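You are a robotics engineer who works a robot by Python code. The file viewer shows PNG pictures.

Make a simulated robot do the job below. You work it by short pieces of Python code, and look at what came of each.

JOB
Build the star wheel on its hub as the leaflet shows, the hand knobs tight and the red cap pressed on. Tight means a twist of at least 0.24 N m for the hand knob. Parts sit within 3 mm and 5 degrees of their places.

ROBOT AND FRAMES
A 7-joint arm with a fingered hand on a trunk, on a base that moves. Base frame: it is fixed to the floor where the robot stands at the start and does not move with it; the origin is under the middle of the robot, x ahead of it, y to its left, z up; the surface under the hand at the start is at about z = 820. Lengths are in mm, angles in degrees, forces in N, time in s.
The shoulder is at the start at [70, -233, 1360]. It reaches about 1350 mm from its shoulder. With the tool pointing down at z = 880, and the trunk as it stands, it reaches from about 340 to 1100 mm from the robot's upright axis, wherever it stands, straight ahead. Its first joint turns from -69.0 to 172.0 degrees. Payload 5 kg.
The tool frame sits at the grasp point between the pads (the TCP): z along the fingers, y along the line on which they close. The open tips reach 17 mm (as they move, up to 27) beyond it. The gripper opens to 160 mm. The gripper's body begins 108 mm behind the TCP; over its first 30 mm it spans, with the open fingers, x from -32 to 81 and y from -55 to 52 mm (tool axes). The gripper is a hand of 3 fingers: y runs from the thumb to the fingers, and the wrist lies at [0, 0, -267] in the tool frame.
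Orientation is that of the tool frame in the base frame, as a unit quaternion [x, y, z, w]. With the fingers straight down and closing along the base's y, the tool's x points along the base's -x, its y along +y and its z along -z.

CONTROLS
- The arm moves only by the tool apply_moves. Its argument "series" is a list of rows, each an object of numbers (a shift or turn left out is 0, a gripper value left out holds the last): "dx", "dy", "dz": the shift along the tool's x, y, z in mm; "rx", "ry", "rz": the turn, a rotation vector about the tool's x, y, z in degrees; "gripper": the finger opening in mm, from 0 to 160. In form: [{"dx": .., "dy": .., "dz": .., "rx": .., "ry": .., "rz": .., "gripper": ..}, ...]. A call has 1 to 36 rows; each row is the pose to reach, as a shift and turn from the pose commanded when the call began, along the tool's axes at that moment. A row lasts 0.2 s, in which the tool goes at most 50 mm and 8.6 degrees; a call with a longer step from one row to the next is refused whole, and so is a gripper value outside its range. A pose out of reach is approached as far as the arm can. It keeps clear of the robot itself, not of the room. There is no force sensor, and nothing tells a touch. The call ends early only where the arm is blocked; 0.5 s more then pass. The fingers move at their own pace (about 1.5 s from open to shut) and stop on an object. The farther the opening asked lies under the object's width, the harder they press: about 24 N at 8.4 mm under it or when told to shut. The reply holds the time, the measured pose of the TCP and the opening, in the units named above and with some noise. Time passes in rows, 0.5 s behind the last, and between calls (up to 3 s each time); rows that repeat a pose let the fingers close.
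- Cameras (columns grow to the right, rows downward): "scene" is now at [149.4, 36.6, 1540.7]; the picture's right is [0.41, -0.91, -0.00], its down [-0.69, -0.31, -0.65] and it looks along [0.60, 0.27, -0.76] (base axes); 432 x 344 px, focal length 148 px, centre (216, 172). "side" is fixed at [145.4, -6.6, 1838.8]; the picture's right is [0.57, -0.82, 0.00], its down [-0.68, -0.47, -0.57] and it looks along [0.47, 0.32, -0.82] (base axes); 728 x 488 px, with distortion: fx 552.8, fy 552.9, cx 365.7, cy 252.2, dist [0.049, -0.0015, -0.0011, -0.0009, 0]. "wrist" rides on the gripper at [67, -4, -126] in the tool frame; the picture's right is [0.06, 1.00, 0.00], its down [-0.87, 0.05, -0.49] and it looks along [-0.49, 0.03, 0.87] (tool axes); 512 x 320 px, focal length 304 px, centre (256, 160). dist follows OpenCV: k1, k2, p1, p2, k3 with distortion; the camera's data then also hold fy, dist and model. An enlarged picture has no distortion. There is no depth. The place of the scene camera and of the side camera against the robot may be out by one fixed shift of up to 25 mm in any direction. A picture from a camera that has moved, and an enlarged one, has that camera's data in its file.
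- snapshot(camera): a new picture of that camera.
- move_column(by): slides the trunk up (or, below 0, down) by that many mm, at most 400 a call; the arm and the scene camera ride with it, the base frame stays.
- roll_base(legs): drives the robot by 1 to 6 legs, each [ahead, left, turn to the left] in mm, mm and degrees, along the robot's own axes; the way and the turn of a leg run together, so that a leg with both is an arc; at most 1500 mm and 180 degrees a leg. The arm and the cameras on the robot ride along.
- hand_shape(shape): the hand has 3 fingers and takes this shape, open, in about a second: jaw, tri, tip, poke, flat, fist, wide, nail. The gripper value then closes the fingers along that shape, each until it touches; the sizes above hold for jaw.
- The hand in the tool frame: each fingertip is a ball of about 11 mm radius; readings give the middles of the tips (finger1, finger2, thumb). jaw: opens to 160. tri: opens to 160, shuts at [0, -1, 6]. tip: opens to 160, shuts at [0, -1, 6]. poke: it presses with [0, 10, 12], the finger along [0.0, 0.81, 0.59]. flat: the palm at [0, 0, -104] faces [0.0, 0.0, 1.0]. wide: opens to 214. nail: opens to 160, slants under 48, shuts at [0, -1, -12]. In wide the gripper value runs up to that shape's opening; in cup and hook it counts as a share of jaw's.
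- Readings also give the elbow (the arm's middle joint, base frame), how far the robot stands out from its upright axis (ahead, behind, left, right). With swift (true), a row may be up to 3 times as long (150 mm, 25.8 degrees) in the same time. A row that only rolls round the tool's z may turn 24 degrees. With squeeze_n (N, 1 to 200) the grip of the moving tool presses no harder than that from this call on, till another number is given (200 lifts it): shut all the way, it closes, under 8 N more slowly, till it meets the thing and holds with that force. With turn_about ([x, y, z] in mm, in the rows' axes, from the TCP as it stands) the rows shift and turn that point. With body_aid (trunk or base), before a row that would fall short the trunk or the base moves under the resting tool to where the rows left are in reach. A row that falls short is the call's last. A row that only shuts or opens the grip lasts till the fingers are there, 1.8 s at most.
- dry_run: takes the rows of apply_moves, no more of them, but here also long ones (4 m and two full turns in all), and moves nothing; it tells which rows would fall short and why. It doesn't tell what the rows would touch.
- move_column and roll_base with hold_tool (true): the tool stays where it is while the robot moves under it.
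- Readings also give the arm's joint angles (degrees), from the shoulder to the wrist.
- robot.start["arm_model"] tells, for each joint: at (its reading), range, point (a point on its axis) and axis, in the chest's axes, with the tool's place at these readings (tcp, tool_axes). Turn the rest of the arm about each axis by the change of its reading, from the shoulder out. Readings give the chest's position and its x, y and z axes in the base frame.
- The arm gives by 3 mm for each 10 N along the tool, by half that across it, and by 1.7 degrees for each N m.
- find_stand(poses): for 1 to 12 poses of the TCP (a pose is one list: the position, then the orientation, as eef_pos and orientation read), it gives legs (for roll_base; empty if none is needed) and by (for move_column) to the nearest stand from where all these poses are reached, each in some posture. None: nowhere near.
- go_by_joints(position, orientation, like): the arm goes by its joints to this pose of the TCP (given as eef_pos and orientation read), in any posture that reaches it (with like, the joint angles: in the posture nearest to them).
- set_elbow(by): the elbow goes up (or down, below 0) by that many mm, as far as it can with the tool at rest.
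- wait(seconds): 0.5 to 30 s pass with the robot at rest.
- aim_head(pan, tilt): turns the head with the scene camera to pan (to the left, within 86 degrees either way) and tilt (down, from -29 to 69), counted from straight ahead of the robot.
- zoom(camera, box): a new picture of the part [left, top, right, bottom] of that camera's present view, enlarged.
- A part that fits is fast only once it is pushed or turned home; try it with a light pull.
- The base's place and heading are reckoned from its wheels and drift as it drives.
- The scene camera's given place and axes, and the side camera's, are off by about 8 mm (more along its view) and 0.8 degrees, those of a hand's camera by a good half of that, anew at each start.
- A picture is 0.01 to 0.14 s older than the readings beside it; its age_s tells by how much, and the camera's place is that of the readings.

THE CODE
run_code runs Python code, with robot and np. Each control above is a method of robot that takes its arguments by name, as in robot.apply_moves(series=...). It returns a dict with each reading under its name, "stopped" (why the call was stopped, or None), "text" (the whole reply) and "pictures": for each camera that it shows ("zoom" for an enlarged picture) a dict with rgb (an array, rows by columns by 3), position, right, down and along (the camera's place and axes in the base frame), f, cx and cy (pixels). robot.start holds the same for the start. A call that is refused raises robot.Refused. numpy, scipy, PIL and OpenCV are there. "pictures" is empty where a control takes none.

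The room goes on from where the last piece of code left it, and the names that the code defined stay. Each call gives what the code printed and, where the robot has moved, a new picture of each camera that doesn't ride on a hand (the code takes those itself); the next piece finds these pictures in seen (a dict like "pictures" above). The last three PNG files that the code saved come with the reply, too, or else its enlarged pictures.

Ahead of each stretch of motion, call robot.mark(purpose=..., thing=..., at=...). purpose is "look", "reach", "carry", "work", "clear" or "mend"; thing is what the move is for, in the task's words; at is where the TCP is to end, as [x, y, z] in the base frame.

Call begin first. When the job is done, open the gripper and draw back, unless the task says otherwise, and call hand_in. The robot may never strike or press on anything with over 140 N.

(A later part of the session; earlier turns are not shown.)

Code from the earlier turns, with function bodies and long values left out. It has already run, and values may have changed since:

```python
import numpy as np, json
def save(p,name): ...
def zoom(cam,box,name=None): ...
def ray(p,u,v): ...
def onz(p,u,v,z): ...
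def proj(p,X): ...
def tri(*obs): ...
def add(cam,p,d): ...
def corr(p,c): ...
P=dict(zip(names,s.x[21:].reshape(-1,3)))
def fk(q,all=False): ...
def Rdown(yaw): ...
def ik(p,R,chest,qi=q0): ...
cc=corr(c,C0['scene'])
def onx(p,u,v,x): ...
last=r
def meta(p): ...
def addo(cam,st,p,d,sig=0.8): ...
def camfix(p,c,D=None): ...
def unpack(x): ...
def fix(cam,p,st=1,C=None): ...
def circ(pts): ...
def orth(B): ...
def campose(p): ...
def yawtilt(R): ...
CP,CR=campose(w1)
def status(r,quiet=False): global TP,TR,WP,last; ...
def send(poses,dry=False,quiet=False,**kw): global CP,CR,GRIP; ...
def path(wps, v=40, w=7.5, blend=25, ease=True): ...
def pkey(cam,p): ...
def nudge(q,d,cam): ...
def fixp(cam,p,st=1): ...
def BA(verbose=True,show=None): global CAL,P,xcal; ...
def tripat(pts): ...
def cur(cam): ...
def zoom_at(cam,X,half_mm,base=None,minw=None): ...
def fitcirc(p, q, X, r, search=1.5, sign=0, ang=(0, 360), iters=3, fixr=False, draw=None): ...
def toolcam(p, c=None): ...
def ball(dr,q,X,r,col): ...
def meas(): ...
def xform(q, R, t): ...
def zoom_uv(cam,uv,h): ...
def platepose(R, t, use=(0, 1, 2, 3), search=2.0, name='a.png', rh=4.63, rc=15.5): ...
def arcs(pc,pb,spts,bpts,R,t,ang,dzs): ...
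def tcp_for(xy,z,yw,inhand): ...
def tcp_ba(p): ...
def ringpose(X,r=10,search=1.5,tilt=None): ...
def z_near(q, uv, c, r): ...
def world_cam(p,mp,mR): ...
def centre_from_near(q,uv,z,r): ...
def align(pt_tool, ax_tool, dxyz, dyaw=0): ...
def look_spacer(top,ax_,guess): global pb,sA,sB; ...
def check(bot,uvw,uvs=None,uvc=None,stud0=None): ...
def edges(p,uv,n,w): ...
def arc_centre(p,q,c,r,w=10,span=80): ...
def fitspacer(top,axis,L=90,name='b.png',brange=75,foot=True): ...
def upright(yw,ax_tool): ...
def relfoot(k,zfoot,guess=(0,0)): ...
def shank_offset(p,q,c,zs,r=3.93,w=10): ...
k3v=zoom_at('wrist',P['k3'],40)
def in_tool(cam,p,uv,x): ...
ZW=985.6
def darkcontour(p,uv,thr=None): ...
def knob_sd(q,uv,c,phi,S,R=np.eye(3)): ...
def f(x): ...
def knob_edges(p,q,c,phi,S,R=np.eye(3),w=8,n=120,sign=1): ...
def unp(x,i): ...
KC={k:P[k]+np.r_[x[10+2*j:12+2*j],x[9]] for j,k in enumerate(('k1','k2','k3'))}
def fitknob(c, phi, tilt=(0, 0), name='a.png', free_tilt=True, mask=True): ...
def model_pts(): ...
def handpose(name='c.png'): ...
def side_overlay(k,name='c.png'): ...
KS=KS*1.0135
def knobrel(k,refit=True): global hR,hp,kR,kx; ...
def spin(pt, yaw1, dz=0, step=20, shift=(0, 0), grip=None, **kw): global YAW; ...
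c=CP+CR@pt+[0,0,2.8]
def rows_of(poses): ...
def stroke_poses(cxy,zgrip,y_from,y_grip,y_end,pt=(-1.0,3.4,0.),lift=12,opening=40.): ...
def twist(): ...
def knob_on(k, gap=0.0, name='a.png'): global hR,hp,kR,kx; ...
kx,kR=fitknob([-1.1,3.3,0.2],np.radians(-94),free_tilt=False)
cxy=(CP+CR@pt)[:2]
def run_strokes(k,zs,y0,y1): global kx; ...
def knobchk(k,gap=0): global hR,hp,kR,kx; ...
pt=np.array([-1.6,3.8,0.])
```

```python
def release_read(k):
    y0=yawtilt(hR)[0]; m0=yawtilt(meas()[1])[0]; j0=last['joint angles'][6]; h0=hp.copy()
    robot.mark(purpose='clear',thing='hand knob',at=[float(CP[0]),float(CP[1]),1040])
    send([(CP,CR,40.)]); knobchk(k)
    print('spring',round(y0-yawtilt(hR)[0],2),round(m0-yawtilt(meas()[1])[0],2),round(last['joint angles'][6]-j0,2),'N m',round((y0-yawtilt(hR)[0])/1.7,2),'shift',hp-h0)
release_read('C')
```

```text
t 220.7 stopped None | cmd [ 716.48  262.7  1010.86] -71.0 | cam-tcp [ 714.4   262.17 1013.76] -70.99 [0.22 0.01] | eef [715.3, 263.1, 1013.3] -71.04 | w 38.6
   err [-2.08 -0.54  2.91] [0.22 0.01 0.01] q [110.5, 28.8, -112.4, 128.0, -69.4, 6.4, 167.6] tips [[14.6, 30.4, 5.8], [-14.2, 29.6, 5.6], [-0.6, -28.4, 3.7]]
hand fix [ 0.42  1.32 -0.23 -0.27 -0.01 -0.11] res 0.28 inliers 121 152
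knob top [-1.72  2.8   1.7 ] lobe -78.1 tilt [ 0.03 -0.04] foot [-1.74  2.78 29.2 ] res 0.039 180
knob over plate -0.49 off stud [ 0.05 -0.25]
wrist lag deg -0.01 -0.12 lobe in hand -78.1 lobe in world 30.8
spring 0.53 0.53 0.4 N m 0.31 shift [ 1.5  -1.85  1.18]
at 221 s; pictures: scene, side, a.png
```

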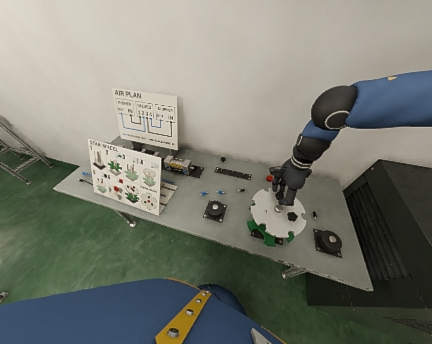

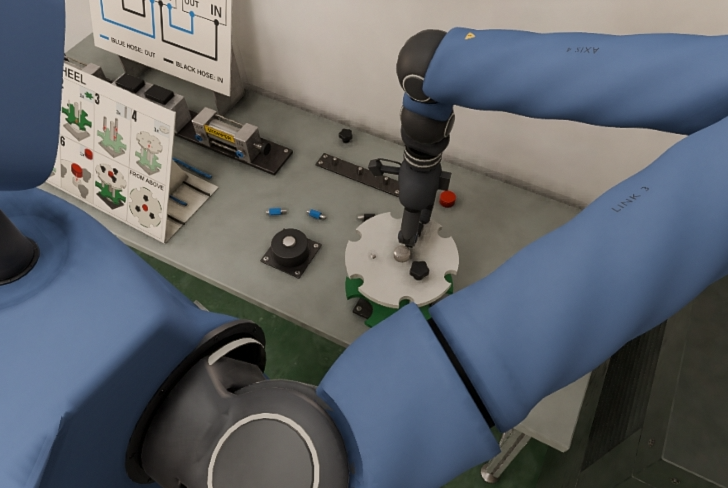

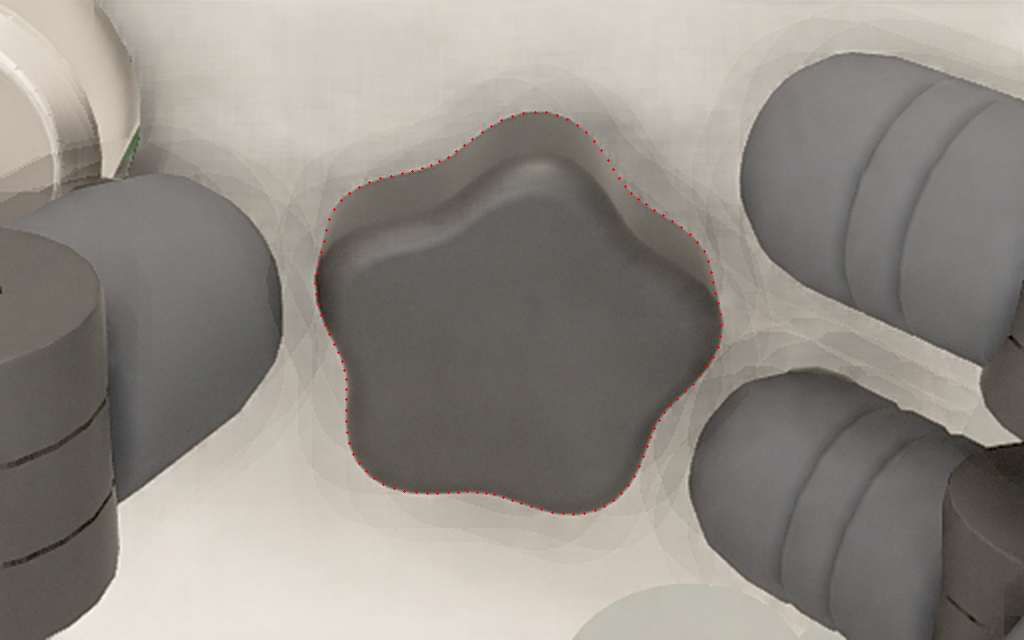

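```python
robot.mark(purpose='work',thing='hand knob',at=[718,260,1011])
ps=stroke_poses(cxy,1011.0,-71,15,14)[1:-1]
send(ps,squeeze_n=40,quiet=True); YAW=15.; pt=np.array([-1.3,3.6,0.])
send(spin(pt,-23,dz=-0.2,step=9.5)); YAW=-23.
knobchk('C')
```

```text
t 225.0 stopped None | cmd [ 718.67  259.32 1010.8 ] -23.0 | cam-tcp [ 713.67  262.12 1013.18] -21.73 [0.36 0.08] | eef [714.2, 261.2, 1014.6] -21.68 | w 26.5
   err [-5.    2.8   2.38] [0.36 0.07 1.27] q [111.9, 28.4, -114.3, 127.9, -67.7, 7.0, 118.3] tips [[14.6, 18.2, 4.5], [-15.1, 25.2, 5.4], [0.5, -22.1, 2.9]]
hand fix [-0.28  0.32 -0.69 -0.24 -0.01 -0.18] res 0.2 inliers 120 140
knob top [-4.27  3.4   1.34] lobe -66.0 tilt [ 0.02 -0.04] foot [-4.29  3.39 28.84] res 0.071 157
knob over plate -0.25 off stud [0.46 0.07]
wrist lag deg 1.29 1.11 lobe in hand -66.0 lobe in world 20.1
at 225 s; pictures: scene, side, a.png
```

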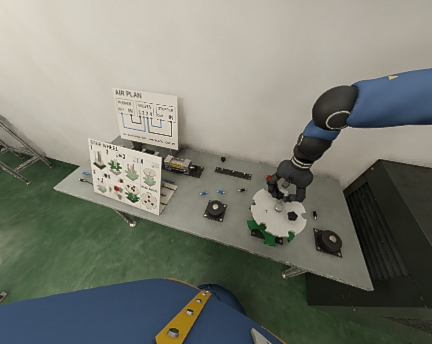

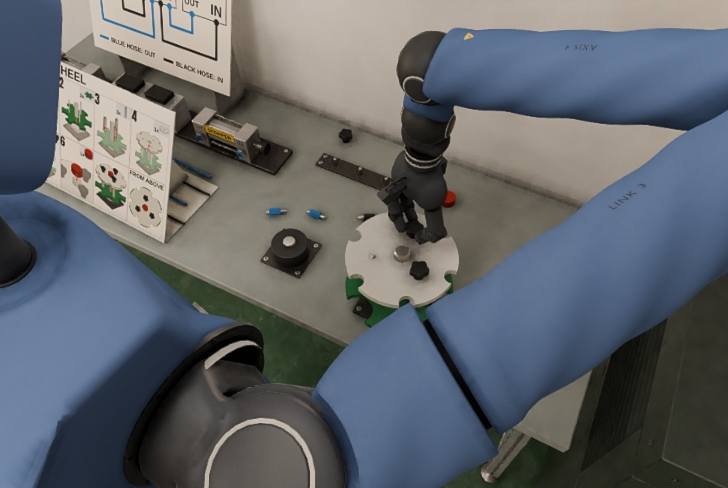

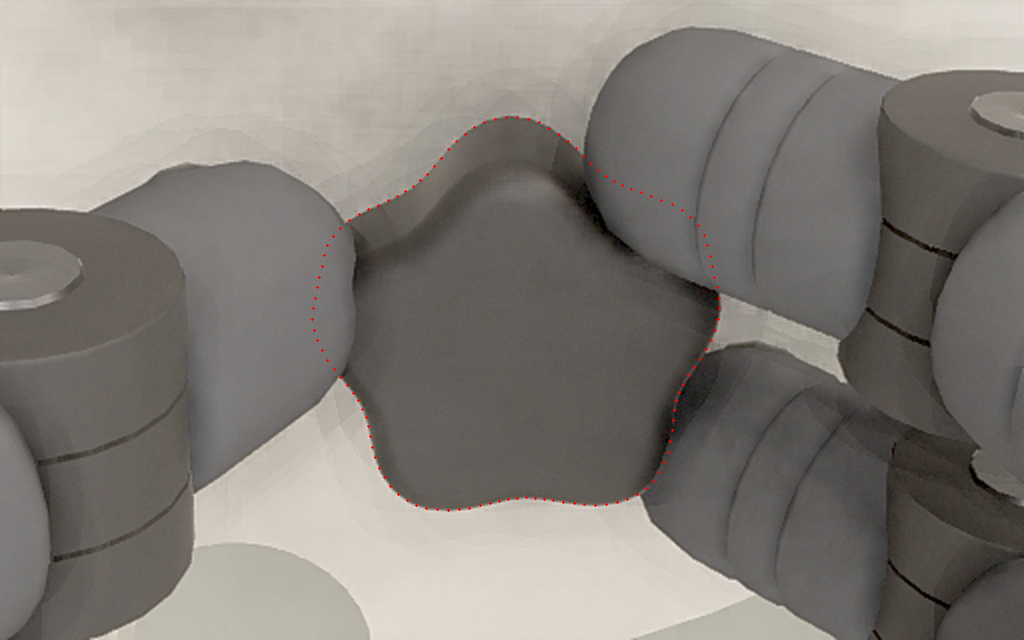

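```python
release_read('C')
q=fixp('wrist',k3v); W=np.array([onz(q,*uv,820) for uv in [(0,303),(150,270),(320,228)]]); print(W)
nw=np.array([np.cos(np.radians(7.3)),np.sin(np.radians(7.3))]); print('knob to table edge',(W[:,:2]-KC['k3'][:2])@nw)
ww=zoom('side',[325,112,385,152],'b.png')
yw=-8; off=np.array([-2.5,1.9,0.8])
t1=tcp_for(KC['k3'],847,yw,[-1.0,3.4])-off
pl=path([(CP+[0,0,24],CR,None,14),(CP+[45,55,42],-20,46),(CP+[150,215,20],-12,50),(t1+[-25,-18,85],yw,50),(t1+[-2,0,35],yw,50,30),(t1,yw,50,16)])
send(pl,dry=True)
```

```text
t 226.3 stopped None | cmd [ 718.67  259.32 1010.8 ] -23.0 | cam-tcp [ 716.34  261.89 1012.14] -22.96 [0.24 0.06] | eef [716.7, 260.8, 1011.7] -23.07 | w 41.0
   err [-2.33  2.57  1.34] [0.24 0.06 0.04] q [111.8, 28.5, -114.3, 127.8, -67.8, 7.0, 119.3] tips [[15.1, 32.1, 7.2], [-14.9, 31.3, 5.3], [-0.5, -30.6, 3.5]]
hand fix [ 0.46 -0.27 -0.02 -0.13  0.06 -0.16] res 0.22 inliers 120 142
knob top [-0.75  2.98  0.03] lobe -64.0 tilt [ 0.02 -0.03] foot [-0.76  2.97 27.53] res 0.038 180
knob over plate -0.23 off stud [0.42 0.04]
wrist lag deg -0.01 -0.17 lobe in hand -64.0 lobe in world 20.8
spring 1.28 1.31 1.0 N m 0.75 shift [ 3.32 -0.9  -1.3 ]
[[1044.04  535.99  820.  ]
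 [1039.36  583.88  820.  ]
 [1032.51  635.58  820.  ]]
knob to table edge [50.34 51.78 51.55]
18 every row is in reach
fingertips at the last pose, as now bent (base frame): [[971.0, 645.0, 841.0], [1001.0, 640.0, 842.0], [977.0, 581.0, 844.0]]
at 226 s; pictures: scene, side, a.png, b.png
```

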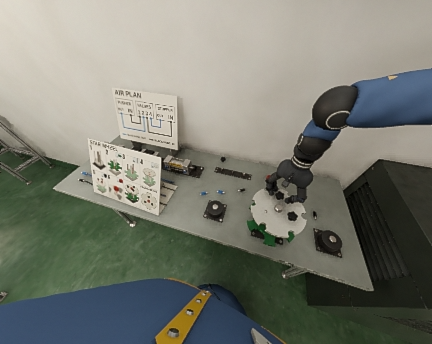

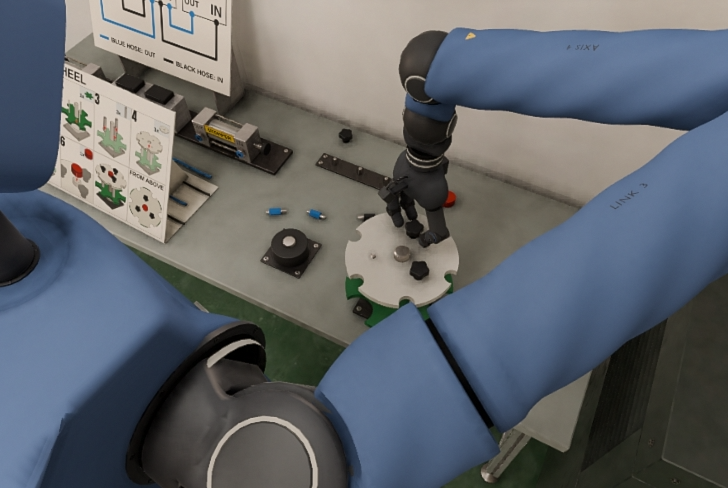

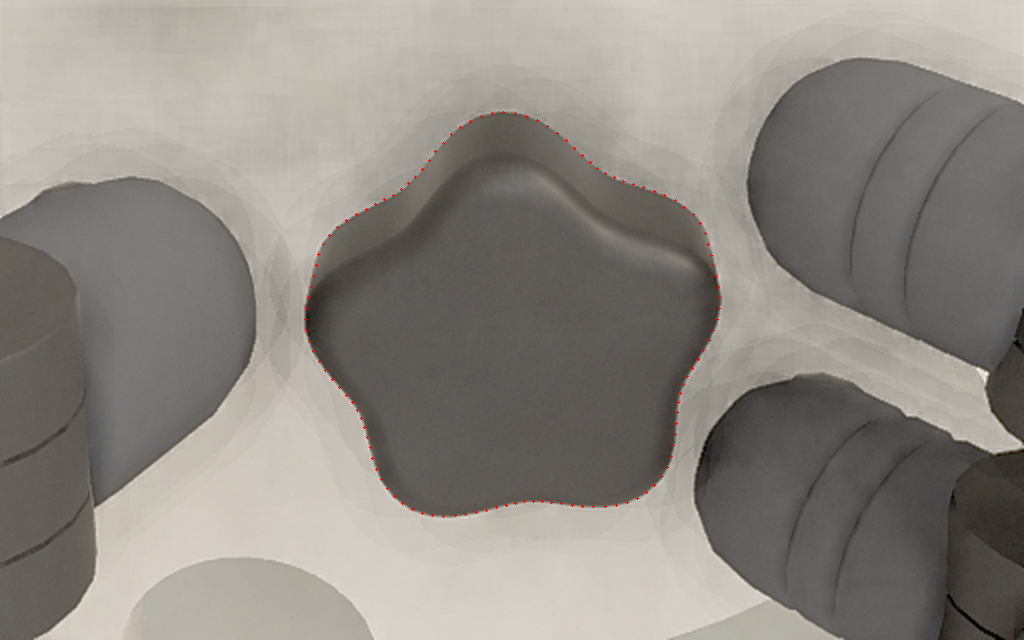

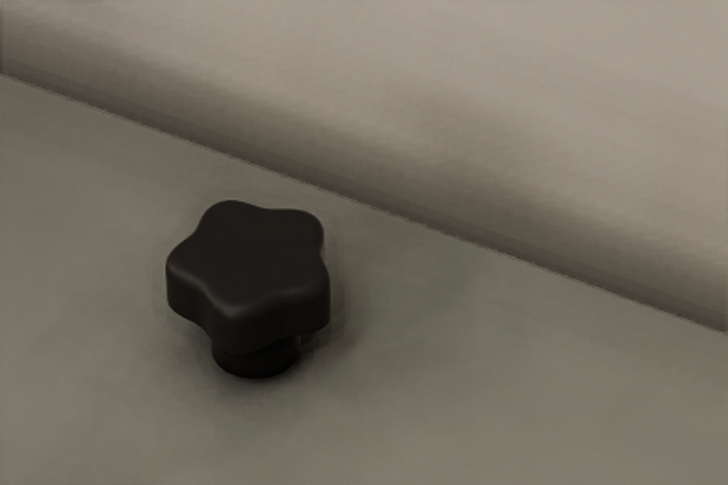

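```python
za=zoom('scene',[0,100,110,190],'a.png'); zb=zoom('side',[380,120,480,220],'b.png'); zc=zoom('scene',[310,140,390,205],'c.png')
```

```text
at 226 s; pictures: a.png, b.png, c.png
```

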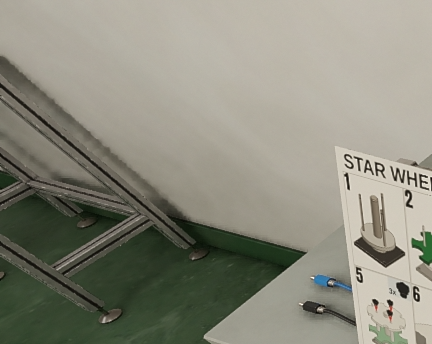

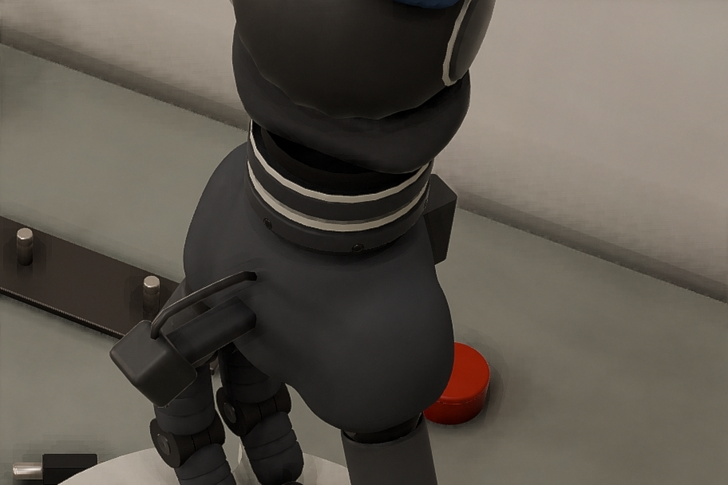

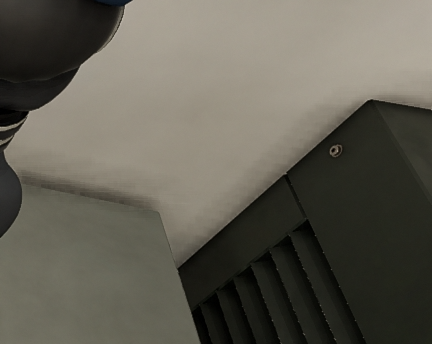

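```python
q=fixp('scene',za,1); print('wall foot',[(onz(q,*uv,0)[:2]-KC['k3'][:2])@nw for uv in [(212,247),(285,266)]])
c_old=[o for o in (c,) if isinstance(o,dict)]
q0=fixp('scene',robot.start['pictures']['scene'],0)
uv=proj(cc,onz(cc,197,19,1000))[0] if False else None
qc=fixp('scene',meta(cc)|{k:robot.start['pictures']['scene'][k] for k in('position','right','down','along')},0)
X,e=tri((fixp('scene',zc,1),372,99),(qc,197,19)); print('cabinet corner',X,e,(X[:2]-KC['k3'][:2])@nw)
X=onz(fixp('scene',zc,1),159,212,820); print('table corner',(X[:2]-KC['k3'][:2])@nw)
for y in (-10,-14,-18):
    mp,mR=meas(); qq=xform(fixp('side',zb,1),mR,mp); o,d=ray(qq,456,192); print('box corner',o+d*(y-o[1])/d[1])
```

```text
wall foot [np.float64(56.6666111173671), np.float64(61.257027089135846)]
cabinet corner [1158.08 -170.25 1000.95] [1.3, 1.3] 73.71470914396022
table corner 49.24487780008868
box corner [ -45.6   -10.   -163.52]
box corner [ -41.62  -14.   -169.3 ]
box corner [ -37.64  -18.   -175.09]
at 226 s; pictures: none, as the robot has not moved
```

```python
yw=-4; off=np.array([-2.0,2.0,1.0])
t1=tcp_for(KC['k3'],847,yw,[-1.5,3.4])-off
pl=path([(CP+[0,0,24],CR,None,14),(CP+[45,55,42],-20,46),(CP+[150,215,20],-10,50),(t1+[-25,-18,85],yw,52),(t1+[-3,0,35],yw,52,30),(t1,yw,52,16)])
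robot.mark(purpose='reach',thing='hand knob',at=[982,612,847])
send(pl); save(WP,'b.png')
kx,kR=fitknob([-1.5,3.4,0.3],np.radians(-117.8),free_tilt=False)
```

```text
t 231.1 stopped None | cmd [983.34 610.46 846.  ] -4.0 | cam-tcp [981.33 611.54 847.36] -4.18 [0.15 0.03] | eef [980.0, 611.1, 848.3] -4.13 | w 50.6
   err [-2.01  1.08  1.36] [ 0.15  0.03 -0.18] q [93.3, -15.1, -121.8, 55.7, -63.6, 20.2, 78.7] tips [[14.8, 35.7, 6.4], [-15.3, 35.4, 6.1], [0.2, -38.0, 5.0]]
knob top [-4.55  6.45  1.73] lobe -117.2 tilt [-0.01  0.57] foot [-4.27  6.46 29.23] res 0.046 180
at 231 s; pictures: scene, side, b.png, a.png
```

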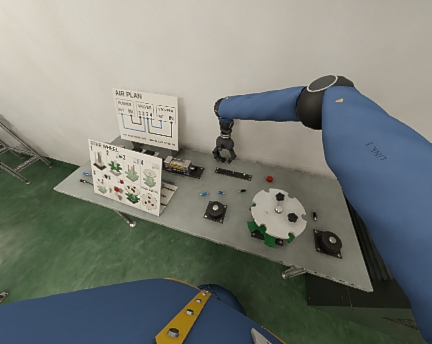

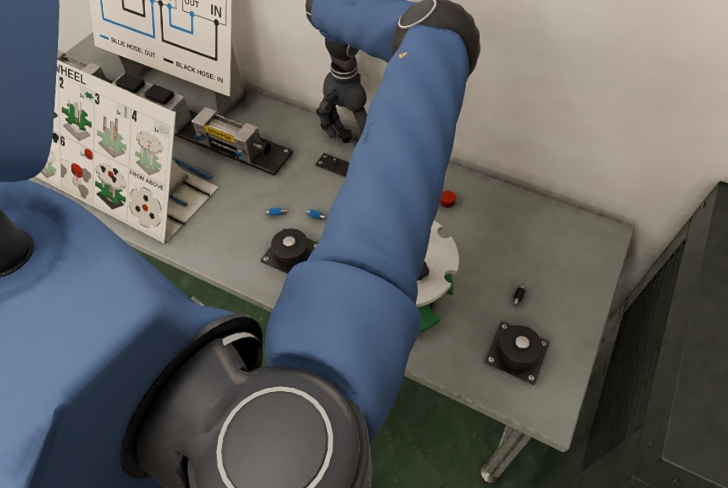

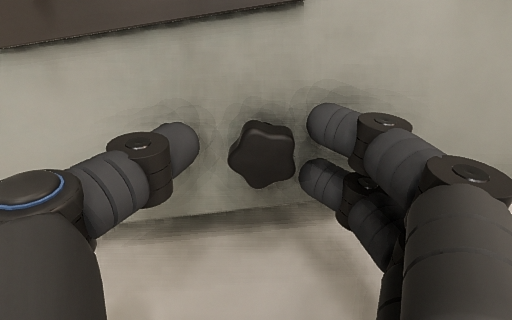

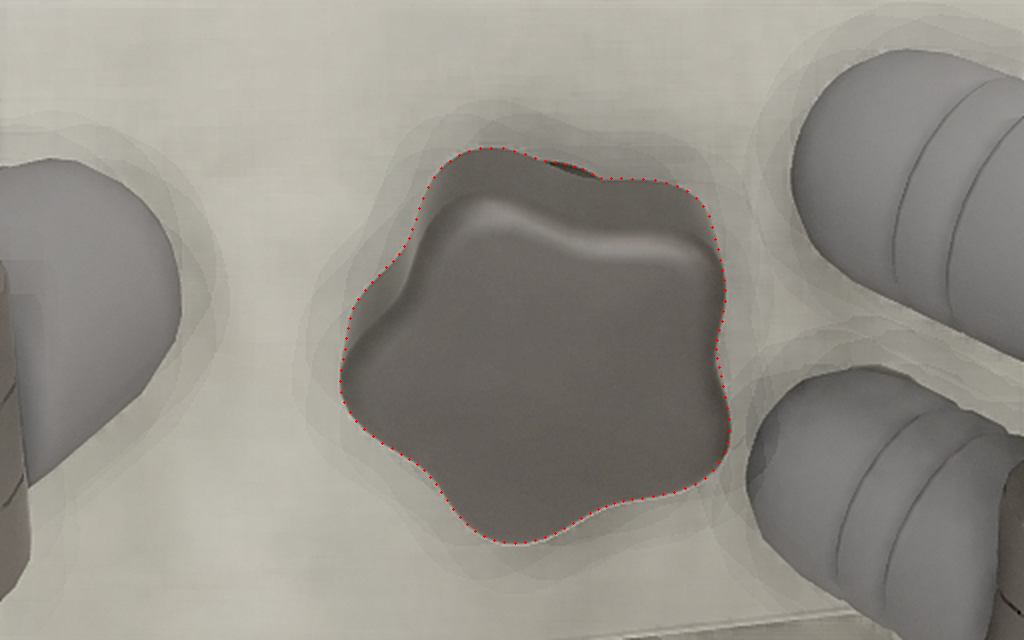

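```python
c0=CP+CR@np.array([-2.8,2.9,1.4])
send([(c0,CR,44.),(c0,CR,35.),(c0,CR,0.)],squeeze_n=18)
def knob_search(c,name='a.png',free_tilt=False):
    qb=toolcam(cur('wrist')); p=zoom_uv('wrist',proj(qb,np.array(c)+[0,0,7])[0],56); q=toolcam(p); R=np.diag([1.,-1,-1])
    sc=[(np.minimum(knob_edges(p,q,np.array(c)+[dx,dy,0],ph,KS,R,w=4)[1],0.15).mean(),ph,dx,dy) for ph in np.radians(np.arange(-130,-58,4.)) for dx in (-1,0,1) for dy in (-1,0,1)]
    b=max(sc); return fitknob(np.array(c)+[b[2],b[3],0],b[1],(0,0),name=name,free_tilt=free_tilt)
kx,kR=knob_search([-1.5,3.5,0.])
```

```text
t 233.0 stopped None | cmd [986.34 613.16 844.6 ] -4.0 | cam-tcp [983.79 613.55 846.24] -4.24 [0.14 0.05] | eef [982.4, 613.3, 845.9] -4.13 | w 24.4
   err [-2.54  0.39  1.64] [ 0.14  0.05 -0.24] q [93.0, -15.5, -122.1, 54.6, -63.6, 20.6, 78.2] tips [[15.5, 22.1, 5.8], [-14.2, 23.2, 6.4], [0.5, -23.1, 3.5]]
knob top [-1.7   2.82 -0.24] lobe -117.4 tilt [-0.01  0.47] foot [-1.47  2.83 27.26] res 0.085 180
at 233 s; pictures: scene, side, a.png
```

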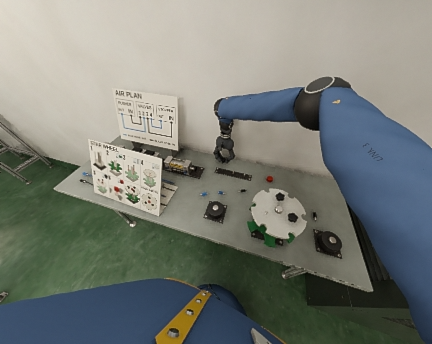

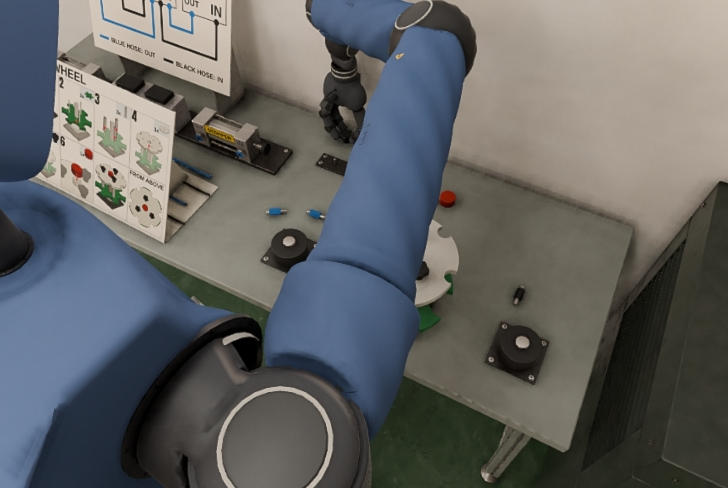

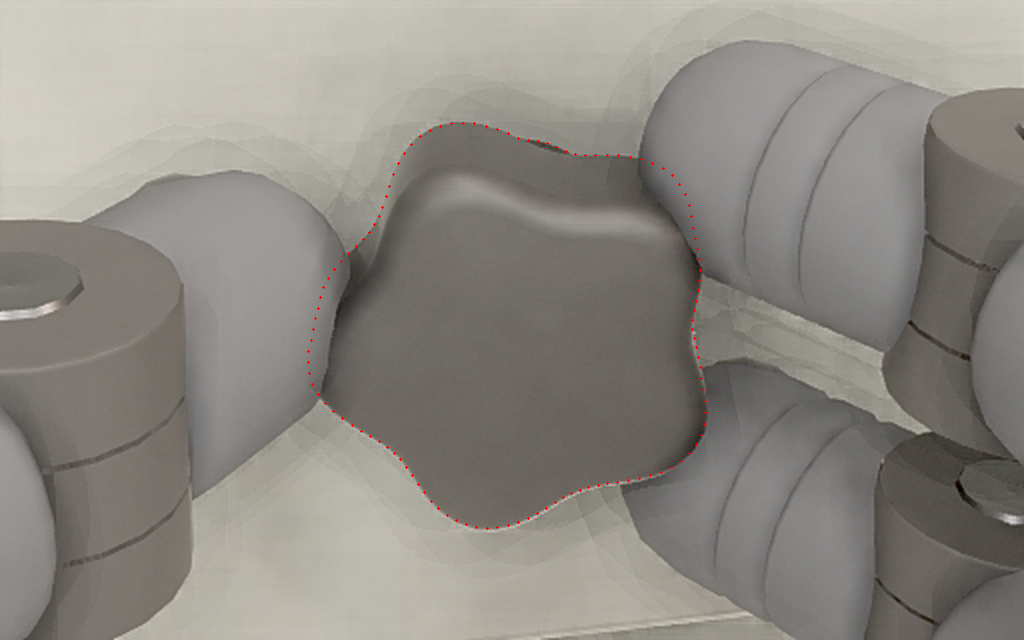

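```python
yw=270; off=np.array([-2.6,1.7,1.2]); foot=kx[:3]+[0,0,26.5]
hov=np.r_[P['At'][:2],996.0+4.5]-Rdown(yw)@foot-off
pl=path([(CP+[-14,-3,40],-2,None,22),(CP+[-75,-50,140],45),([790,450,1055],140),(hov+[40,45,28],230),(hov+[4,5,14],yw-4,None,30),(hov,yw,None,7)],w=8.4)
print(len(pl))
robot.mark(purpose='carry',thing='hand knob',at=[631,300,1018])
n1=len(pl)-36 if len(pl)>36 else 0
n1=max(n1,5) if n1 else 0
if n1: send(pl[:n1],quiet=True)
send(pl[n1:],dry=True)
send(pl[n1:]); YAW=270.; save(WP,'b.png')
d=knobrel('A'); side_overlay('A')
```

```text
38
33 every row is in reach
fingertips at the last pose, as now bent (base frame): [[653.0, 315.0, 1021.0], [654.0, 285.0, 1021.0], [608.0, 300.0, 1023.0]]
t 242.2 stopped None | cmd [ 633.66  298.77 1025.56] -90.0 | cam-tcp [ 631.72  300.02 1027.89] -90.29 [-0.26  0.2 ] | eef [630.8, 300.4, 1027.5] -90.32 | w 24.0
   err [-1.94  1.25  2.33] [-0.26  0.2  -0.29] q [127.4, 14.8, -128.9, 136.6, -46.5, 7.4, -158.0] tips [[15.5, 22.1, 5.8], [-14.2, 23.2, 6.4], [0.5, -23.1, 3.5]]
knob top [-1.51  3.06 -0.67] lobe -117.2 tilt [ 0.1  -0.05] foot [-1.54  3.01 26.83] res 0.074 180
hand fix [ 1.13  0.55 -0.7   0.01 -0.08 -0.08] res 0.28 inliers 181 222
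foot minus stud top [1.46 0.31 5.17] foot over plate 15.57 knob tilt [0.21 0.32]
at 242 s; pictures: scene, side, b.png, c.png
```

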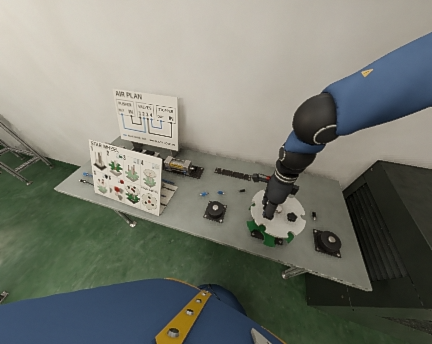

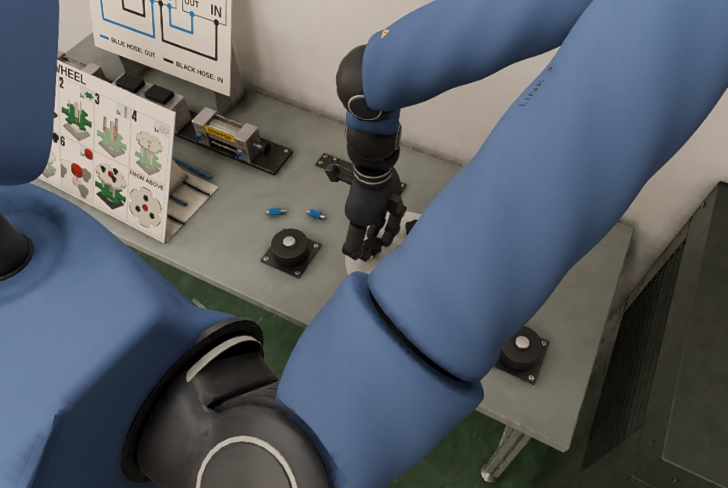

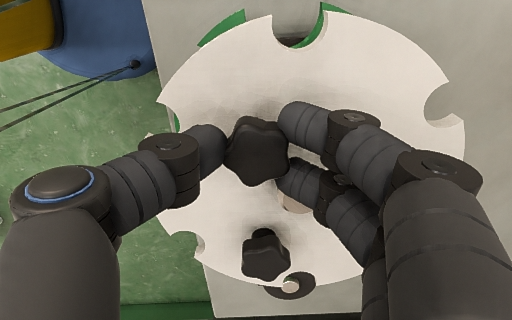

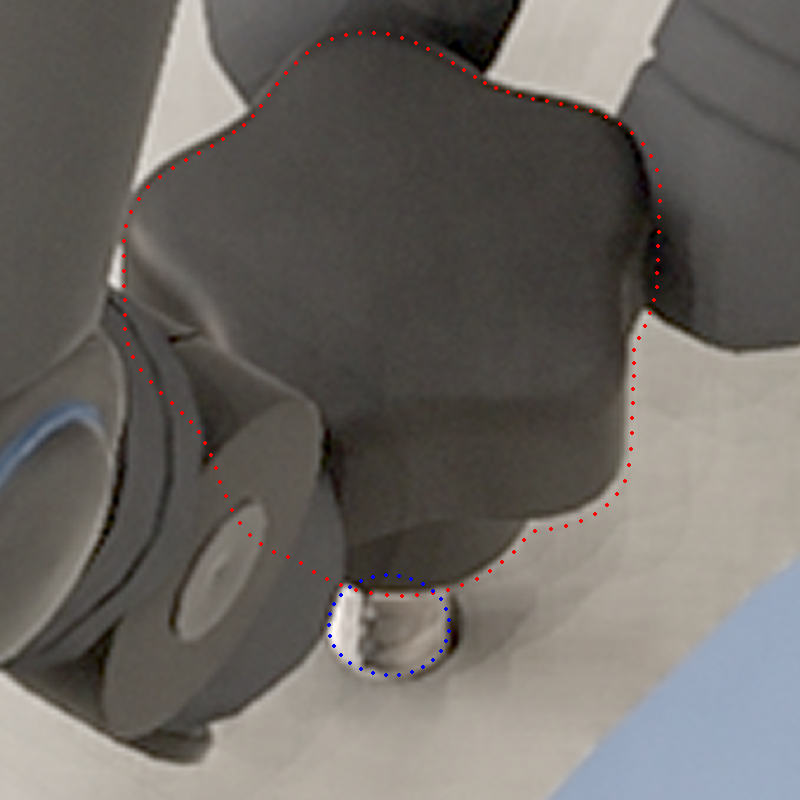

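```python
send(path([(CP+[-1.4,-0.5,-4.4],CR,None,2)],ease=False))
d=knobrel('A'); side_overlay('A')
```

```text
t 243.2 stopped None | cmd [ 632.26  298.27 1021.16] -90.0 | cam-tcp [ 628.73  299.29 1021.5 ] -90.32 [-0.18  0.18] | eef [630.7, 298.7, 1022.0] -90.32 | w 24.0
   err [-3.53  1.02  0.34] [-0.18  0.18 -0.32] q [126.9, 14.8, -129.1, 136.8, -46.5, 6.6, -158.0] tips [[15.5, 22.1, 5.8], [-14.2, 23.2, 6.4], [0.5, -23.1, 3.5]]
knob top [-1.52  3.04 -0.64] lobe -117.1 tilt [ 0.05 -0.1 ] foot [-1.57  3.01 26.86] res 0.071 180
hand fix [ 1.14  0.57  0.05 -0.03 -0.02 -0.07] res 0.28 inliers 181 220
foot minus stud top [-0.09 -0.92 -0.07] foot over plate 10.33 knob tilt [0.2  0.38]
at 243 s; pictures: scene, side, c.png
```

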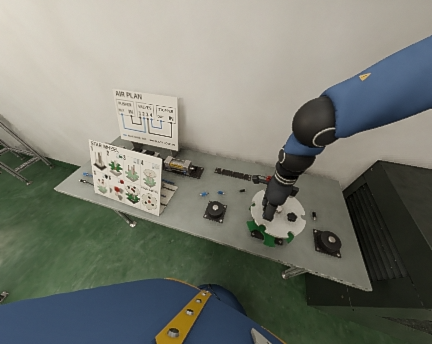

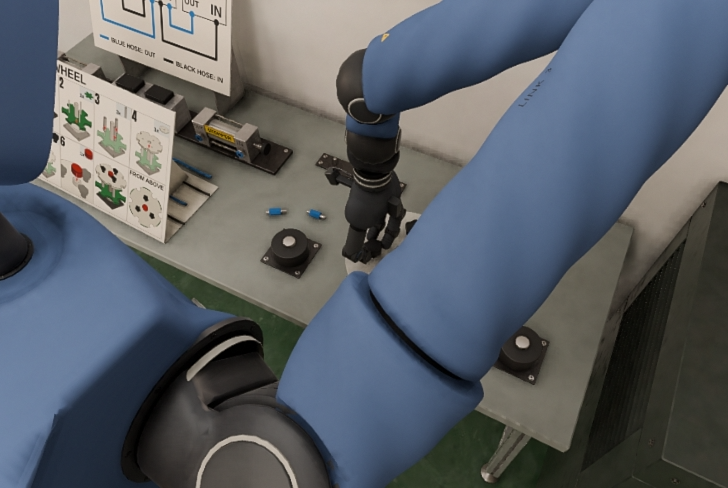

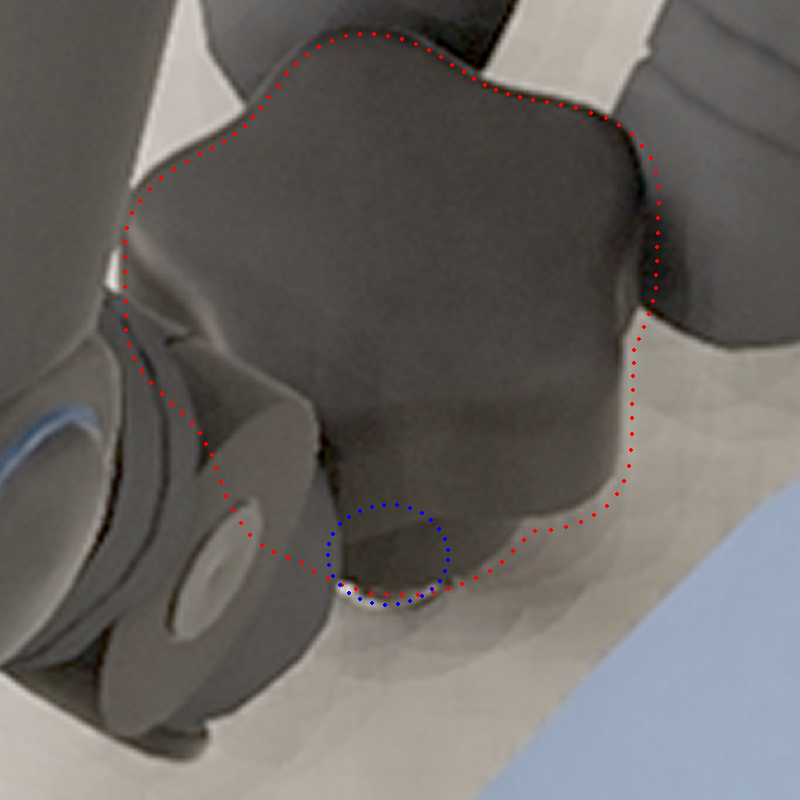

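```python
send(path([(CP+[0.15,0.45,-1.5],CR,None,1.5),(CP+[0.15,0.45,-7.2],CR,None,2)],ease=False))
d=knobrel('A'); side_overlay('A')
```

```text
t 244.5 stopped None | cmd [ 632.41  298.72 1013.96] -90.0 | cam-tcp [ 630.62  299.2  1015.38] -89.79 [-0.15 -0.13] | eef [629.7, 298.7, 1016.7] -89.92 | w 24.0
   err [-1.79  0.48  1.42] [-0.15 -0.13  0.21] q [126.2, 14.5, -129.3, 136.8, -46.6, 5.7, -158.3] tips [[15.5, 22.1, 5.8], [-14.2, 23.2, 6.4], [0.5, -23.1, 3.5]]
knob top [-1.66  3.05 -0.76] lobe -117.2 tilt [-0.75  0.43] foot [-1.45  3.41 26.74] res 0.064 180
hand fix [ 0.5   1.05  0.19 -0.07  0.02 -0.13] res 0.31 inliers 180 221
foot minus stud top [ 0.24 -0.33 -5.5 ] foot over plate 4.9 knob tilt [-0.88 -0.21]
at 244 s; pictures: scene, side, c.png
```

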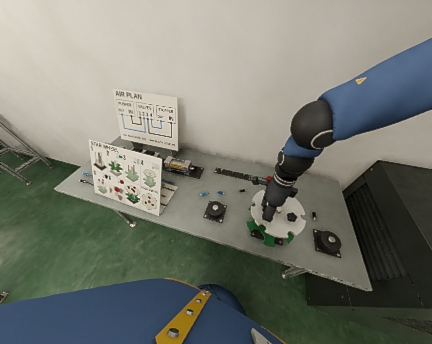

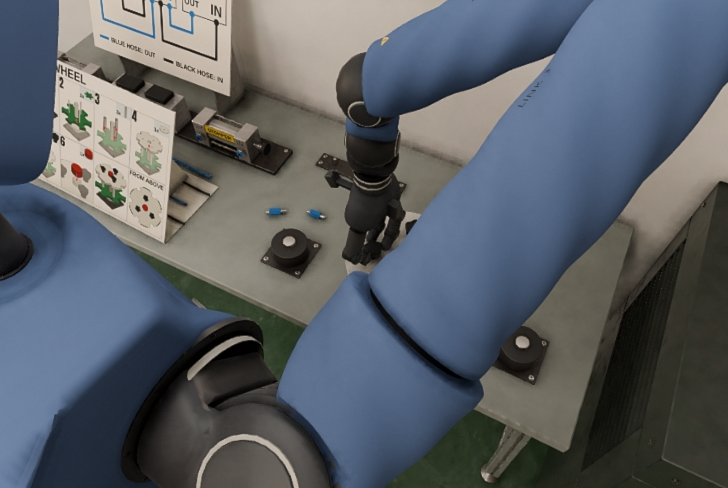

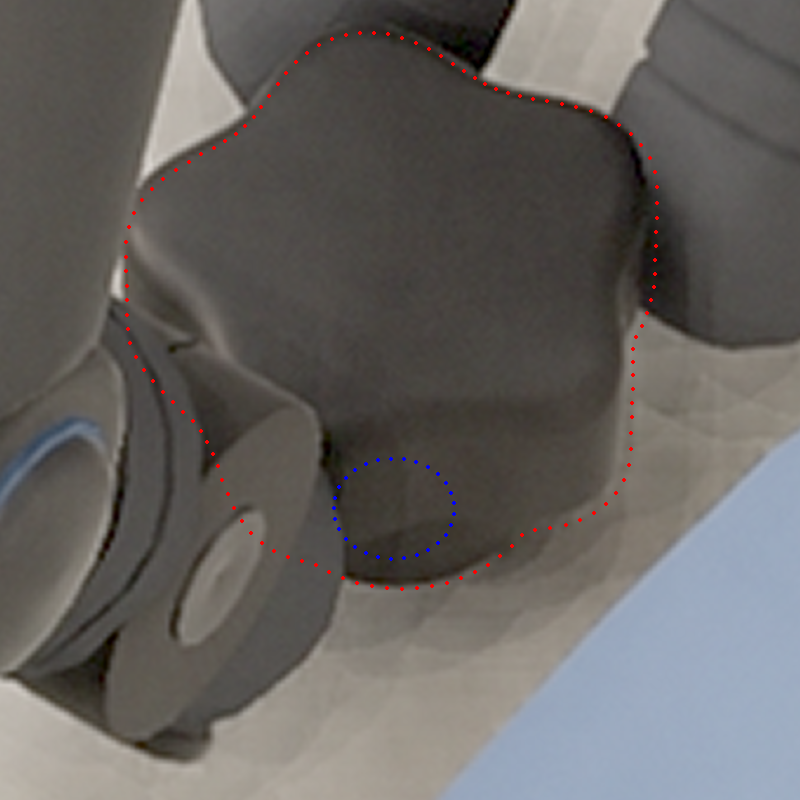

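```python
robot.mark(purpose='work',thing='hand knob',at=[631,296,1012])
pt=np.array([-1.4,3.2,0.]); cxy=(CP+CR@pt)[:2]; print(cxy-P['At'][:2])
send(spin(pt,-55,dz=-1.1,step=21)); YAW=-55.
def knobchk(k,gap=0):
    global kx,kR,hp,hR
    hp,hR=handpose(name=None); c=hR.T@(np.r_[P[k+'t'][:2],ZW+gap+26.5]-hp)
    qb=toolcam(cur('wrist')); p=zoom_uv('wrist',proj(qb,c+[0,0,7])[0],56); q=toolcam(p); R=np.diag([1.,-1,-1])
    sc=[(np.minimum(knob_edges(p,q,c,ph,KS,R,w=3)[1],0.15).mean(),ph) for ph in np.radians(np.arange(-130,-58,2.))]
    kx,kR=fitknob(c,max(sc)[1],(0,0),name='a.png',free_tilt=False); t=hp+hR@kx[:3]; print('knob over plate',(t[2]-26.5-ZW).round(2),'off stud',t[:2]-P[k+'t'][:2]); twist()
knobchk('A',4.3)
```

```text
[ 1.73 -1.45]
t 248.1 stopped None | cmd [ 632.19  296.63 1012.86] -55.0 | cam-tcp [ 629.58  297.53 1015.29] -55.19 [-0.06 -0.19] | eef [629.5, 298.3, 1016.9] -55.28 | w 24.0
   err [-2.6   0.9   2.43] [-0.06 -0.19 -0.19] q [119.0, 19.5, -120.6, 136.8, -57.4, 4.8, 166.3] tips [[15.5, 22.1, 5.8], [-14.2, 23.2, 6.4], [0.5, -23.1, 3.5]]
hand fix [ 0.99  0.27 -0.9  -0.06 -0.02 -0.04] res 0.27 inliers 186 239
knob top [-1.71  3.04 -0.57] lobe -116.2 tilt [-0.74  0.53] foot [-1.46  3.39 26.93] res 0.085 180
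knob over plate 3.68 off stud [ 0.12 -0.26]
wrist lag deg -0.23 -0.27 lobe in hand -116.2 lobe in world 8.5
at 248 s; pictures: scene, side, a.png
```

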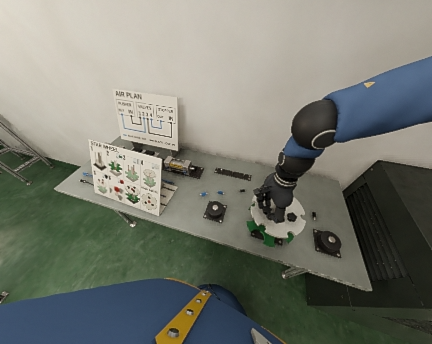

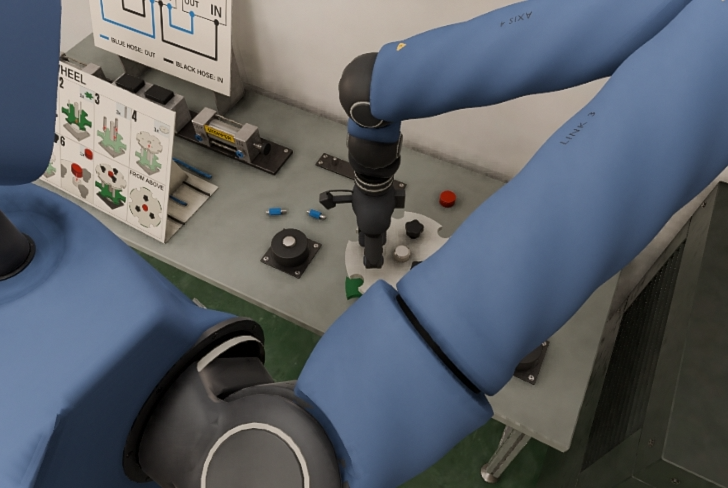

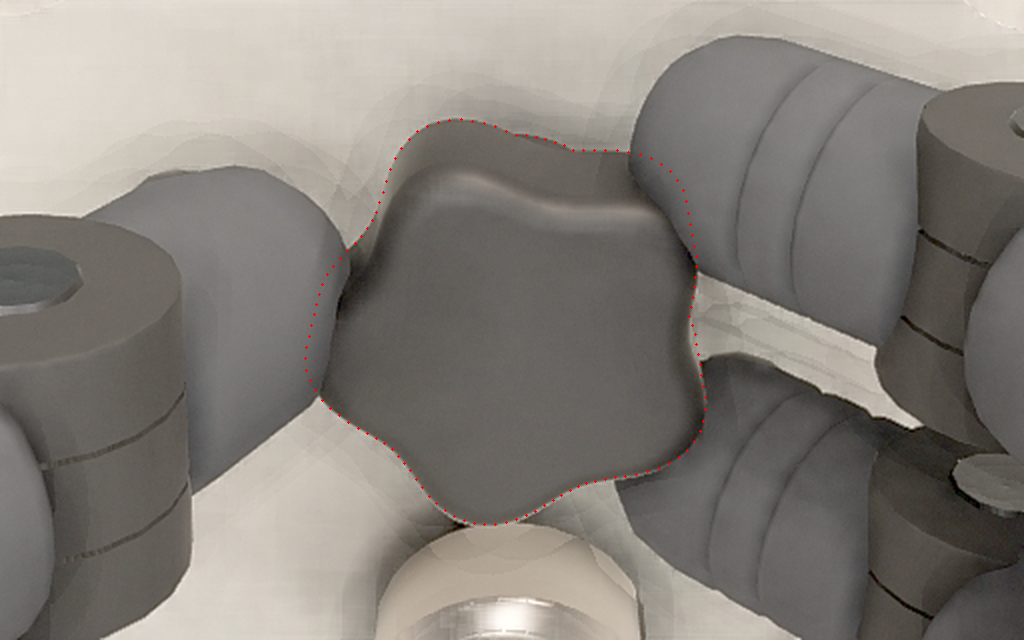

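```python
def lobew():
    a=(hR@kR)@np.array([np.cos(kx[3]),np.sin(kx[3]),0]); return np.degrees(np.arctan2(a[1],a[0]))
TOT=324.; yprev=-55
for z,gap in ((1014.6,3.2),(1013.5,2.05),(1012.4,0.9)):
    l0=lobew(); ps=stroke_poses(cxy,z,yprev,275,-56); yprev=-56
    r=send(ps,squeeze_n=18,quiet=True); mp,mR=meas(); print('w',r['gripper_width'],'err',mp-CP,'q7',r['joint angles'][6])
    knobchk('A',gap); slip=(lobew()-(l0-331)+36)%72-36; TOT+=331-slip; print('slip',round(slip,1),'total',round(TOT))
    if r['stopped'] or not 21<r['gripper_width']<31 or abs(slip)>20 or np.linalg.norm(mp-CP)>7: print('check'); break
```

```text
w 25.6 err [-4.38  1.38  1.16] q7 167.2
hand fix [ 1.13  0.45 -0.72 -0.18 -0.11 -0.07] res 0.29 inliers 188 238
knob top [-2.33  4.5  -1.42] lobe -86.3 tilt [0.03 0.98] foot [-1.86  4.49 26.08] res 0.084 180
knob over plate 2.92 off stud [ 0.14 -0.13]
wrist lag deg -0.25 -0.32 lobe in hand -86.3 lobe in world 37.3
slip -0.2 total 655
w 27.6 err [-3.34  1.78  1.3 ] q7 167.2
hand fix [ 1.14  0.1  -0.09 -0.13 -0.09 -0.04] res 0.34 inliers 181 235
knob top [-1.95  3.59  0.14] lobe -128.5 tilt [-0.02 -0.04] foot [-1.97  3.6  27.64] res 0.068 174
knob over plate 1.03 off stud [ 0.23 -0.28]
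wrist lag deg -0.4 -0.44 lobe in hand -128.5 lobe in world 67.1
slip 0.7 total 985
w 26.6 err [-2.52  1.02  1.61] q7 166.7
hand fix [ 0.78  0.93 -0.68 -0.11 -0.13 -0.07] res 0.3 inliers 184 230
knob top [-1.61  3.2  -0.71] lobe -98.6 tilt [-0.05  0.41] foot [-1.42  3.23 26.79] res 0.115 180
knob over plate 0.48 off stud [ 0.17 -0.14]
wrist lag deg -0.27 -0.34 lobe in hand -98.6 lobe in world 25.0
slip 0.9 total 1316
at 277 s; pictures: scene, side, a.png
```

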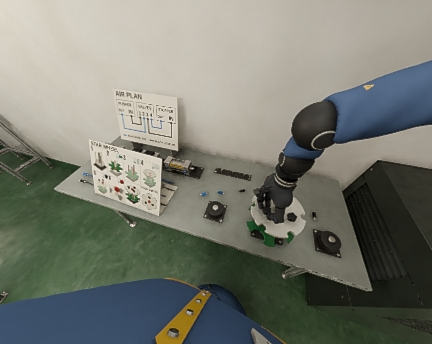

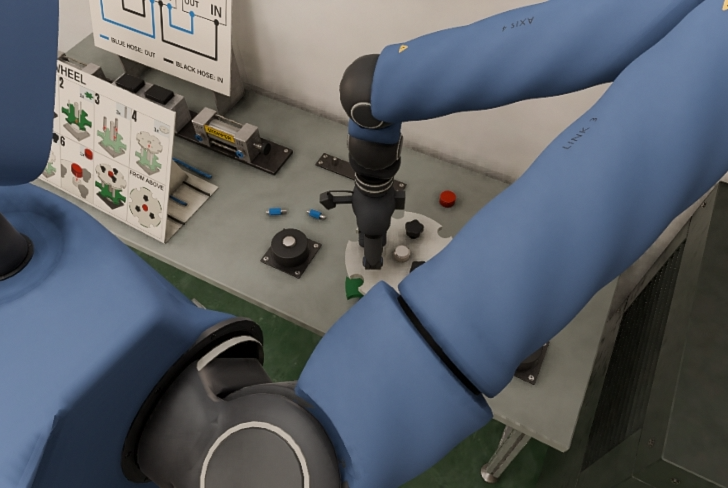

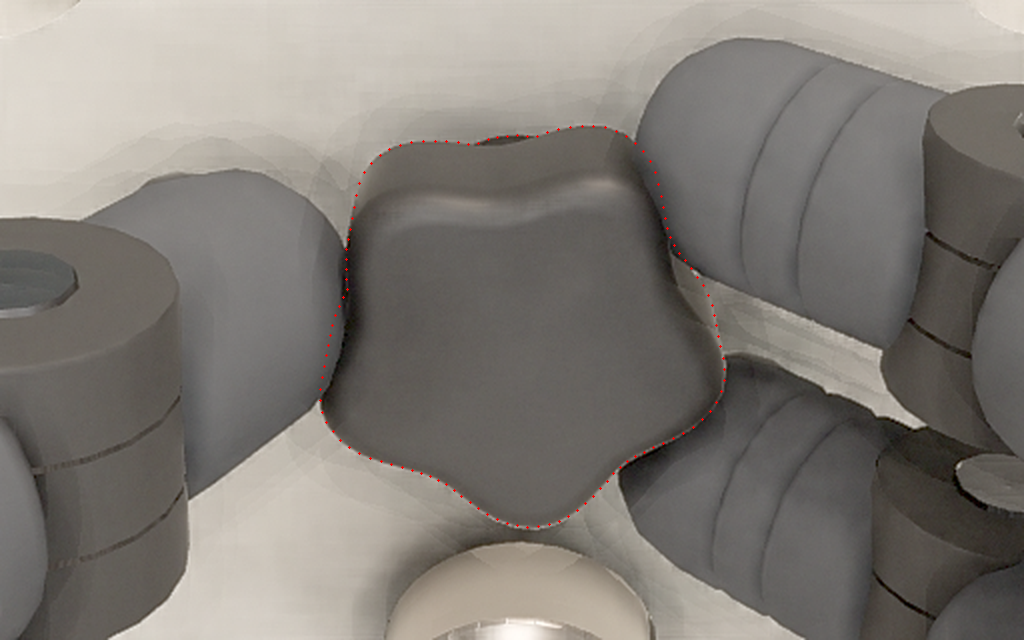

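```python
l0=lobew(); ps=stroke_poses(cxy,1011.8,-56,275,45)
send(ps,squeeze_n=40,quiet=True); YAW=45.; pt=np.array([-1.3,3.5,0.])
send(spin(pt,-3,dz=-0.1,step=12)); YAW=-3.
knobchk('A'); slip=(lobew()-(l0-278)+36)%72-36; TOT+=278-slip; print('slip',round(slip,1),'total',round(TOT))
```

```text
t 287.0 stopped None | cmd [ 634.27  294.17 1010.6 ] -3.0 | cam-tcp [ 630.32  294.74 1013.01] -2.78 [ 0.22 -0.01] | eef [631.7, 295.8, 1012.9] -2.63 | w 27.0
   err [-3.95  0.57  2.41] [ 0.22 -0.01  0.22] q [118.3, 20.2, -120.6, 136.7, -57.5, 4.6, 113.0] tips [[15.1, 20.6, 5.1], [-15.5, 23.9, 4.5], [0.2, -20.8, 2.5]]
hand fix [ 0.07  0.14 -1.06  0.02  0.03  0.01] res 0.25 inliers 169 198
knob top [-3.14  3.61 -0.  ] lobe -127.3 tilt [-0.02  0.01] foot [-3.14  3.62 27.5 ] res 0.071 153
knob over plate -0.18 off stud [0.51 0.1 ]
wrist lag deg 0.29 0.3 lobe in hand -127.3 lobe in world 50.1
slip 15.0 total 1578
at 287 s; pictures: scene, side, a.png
```

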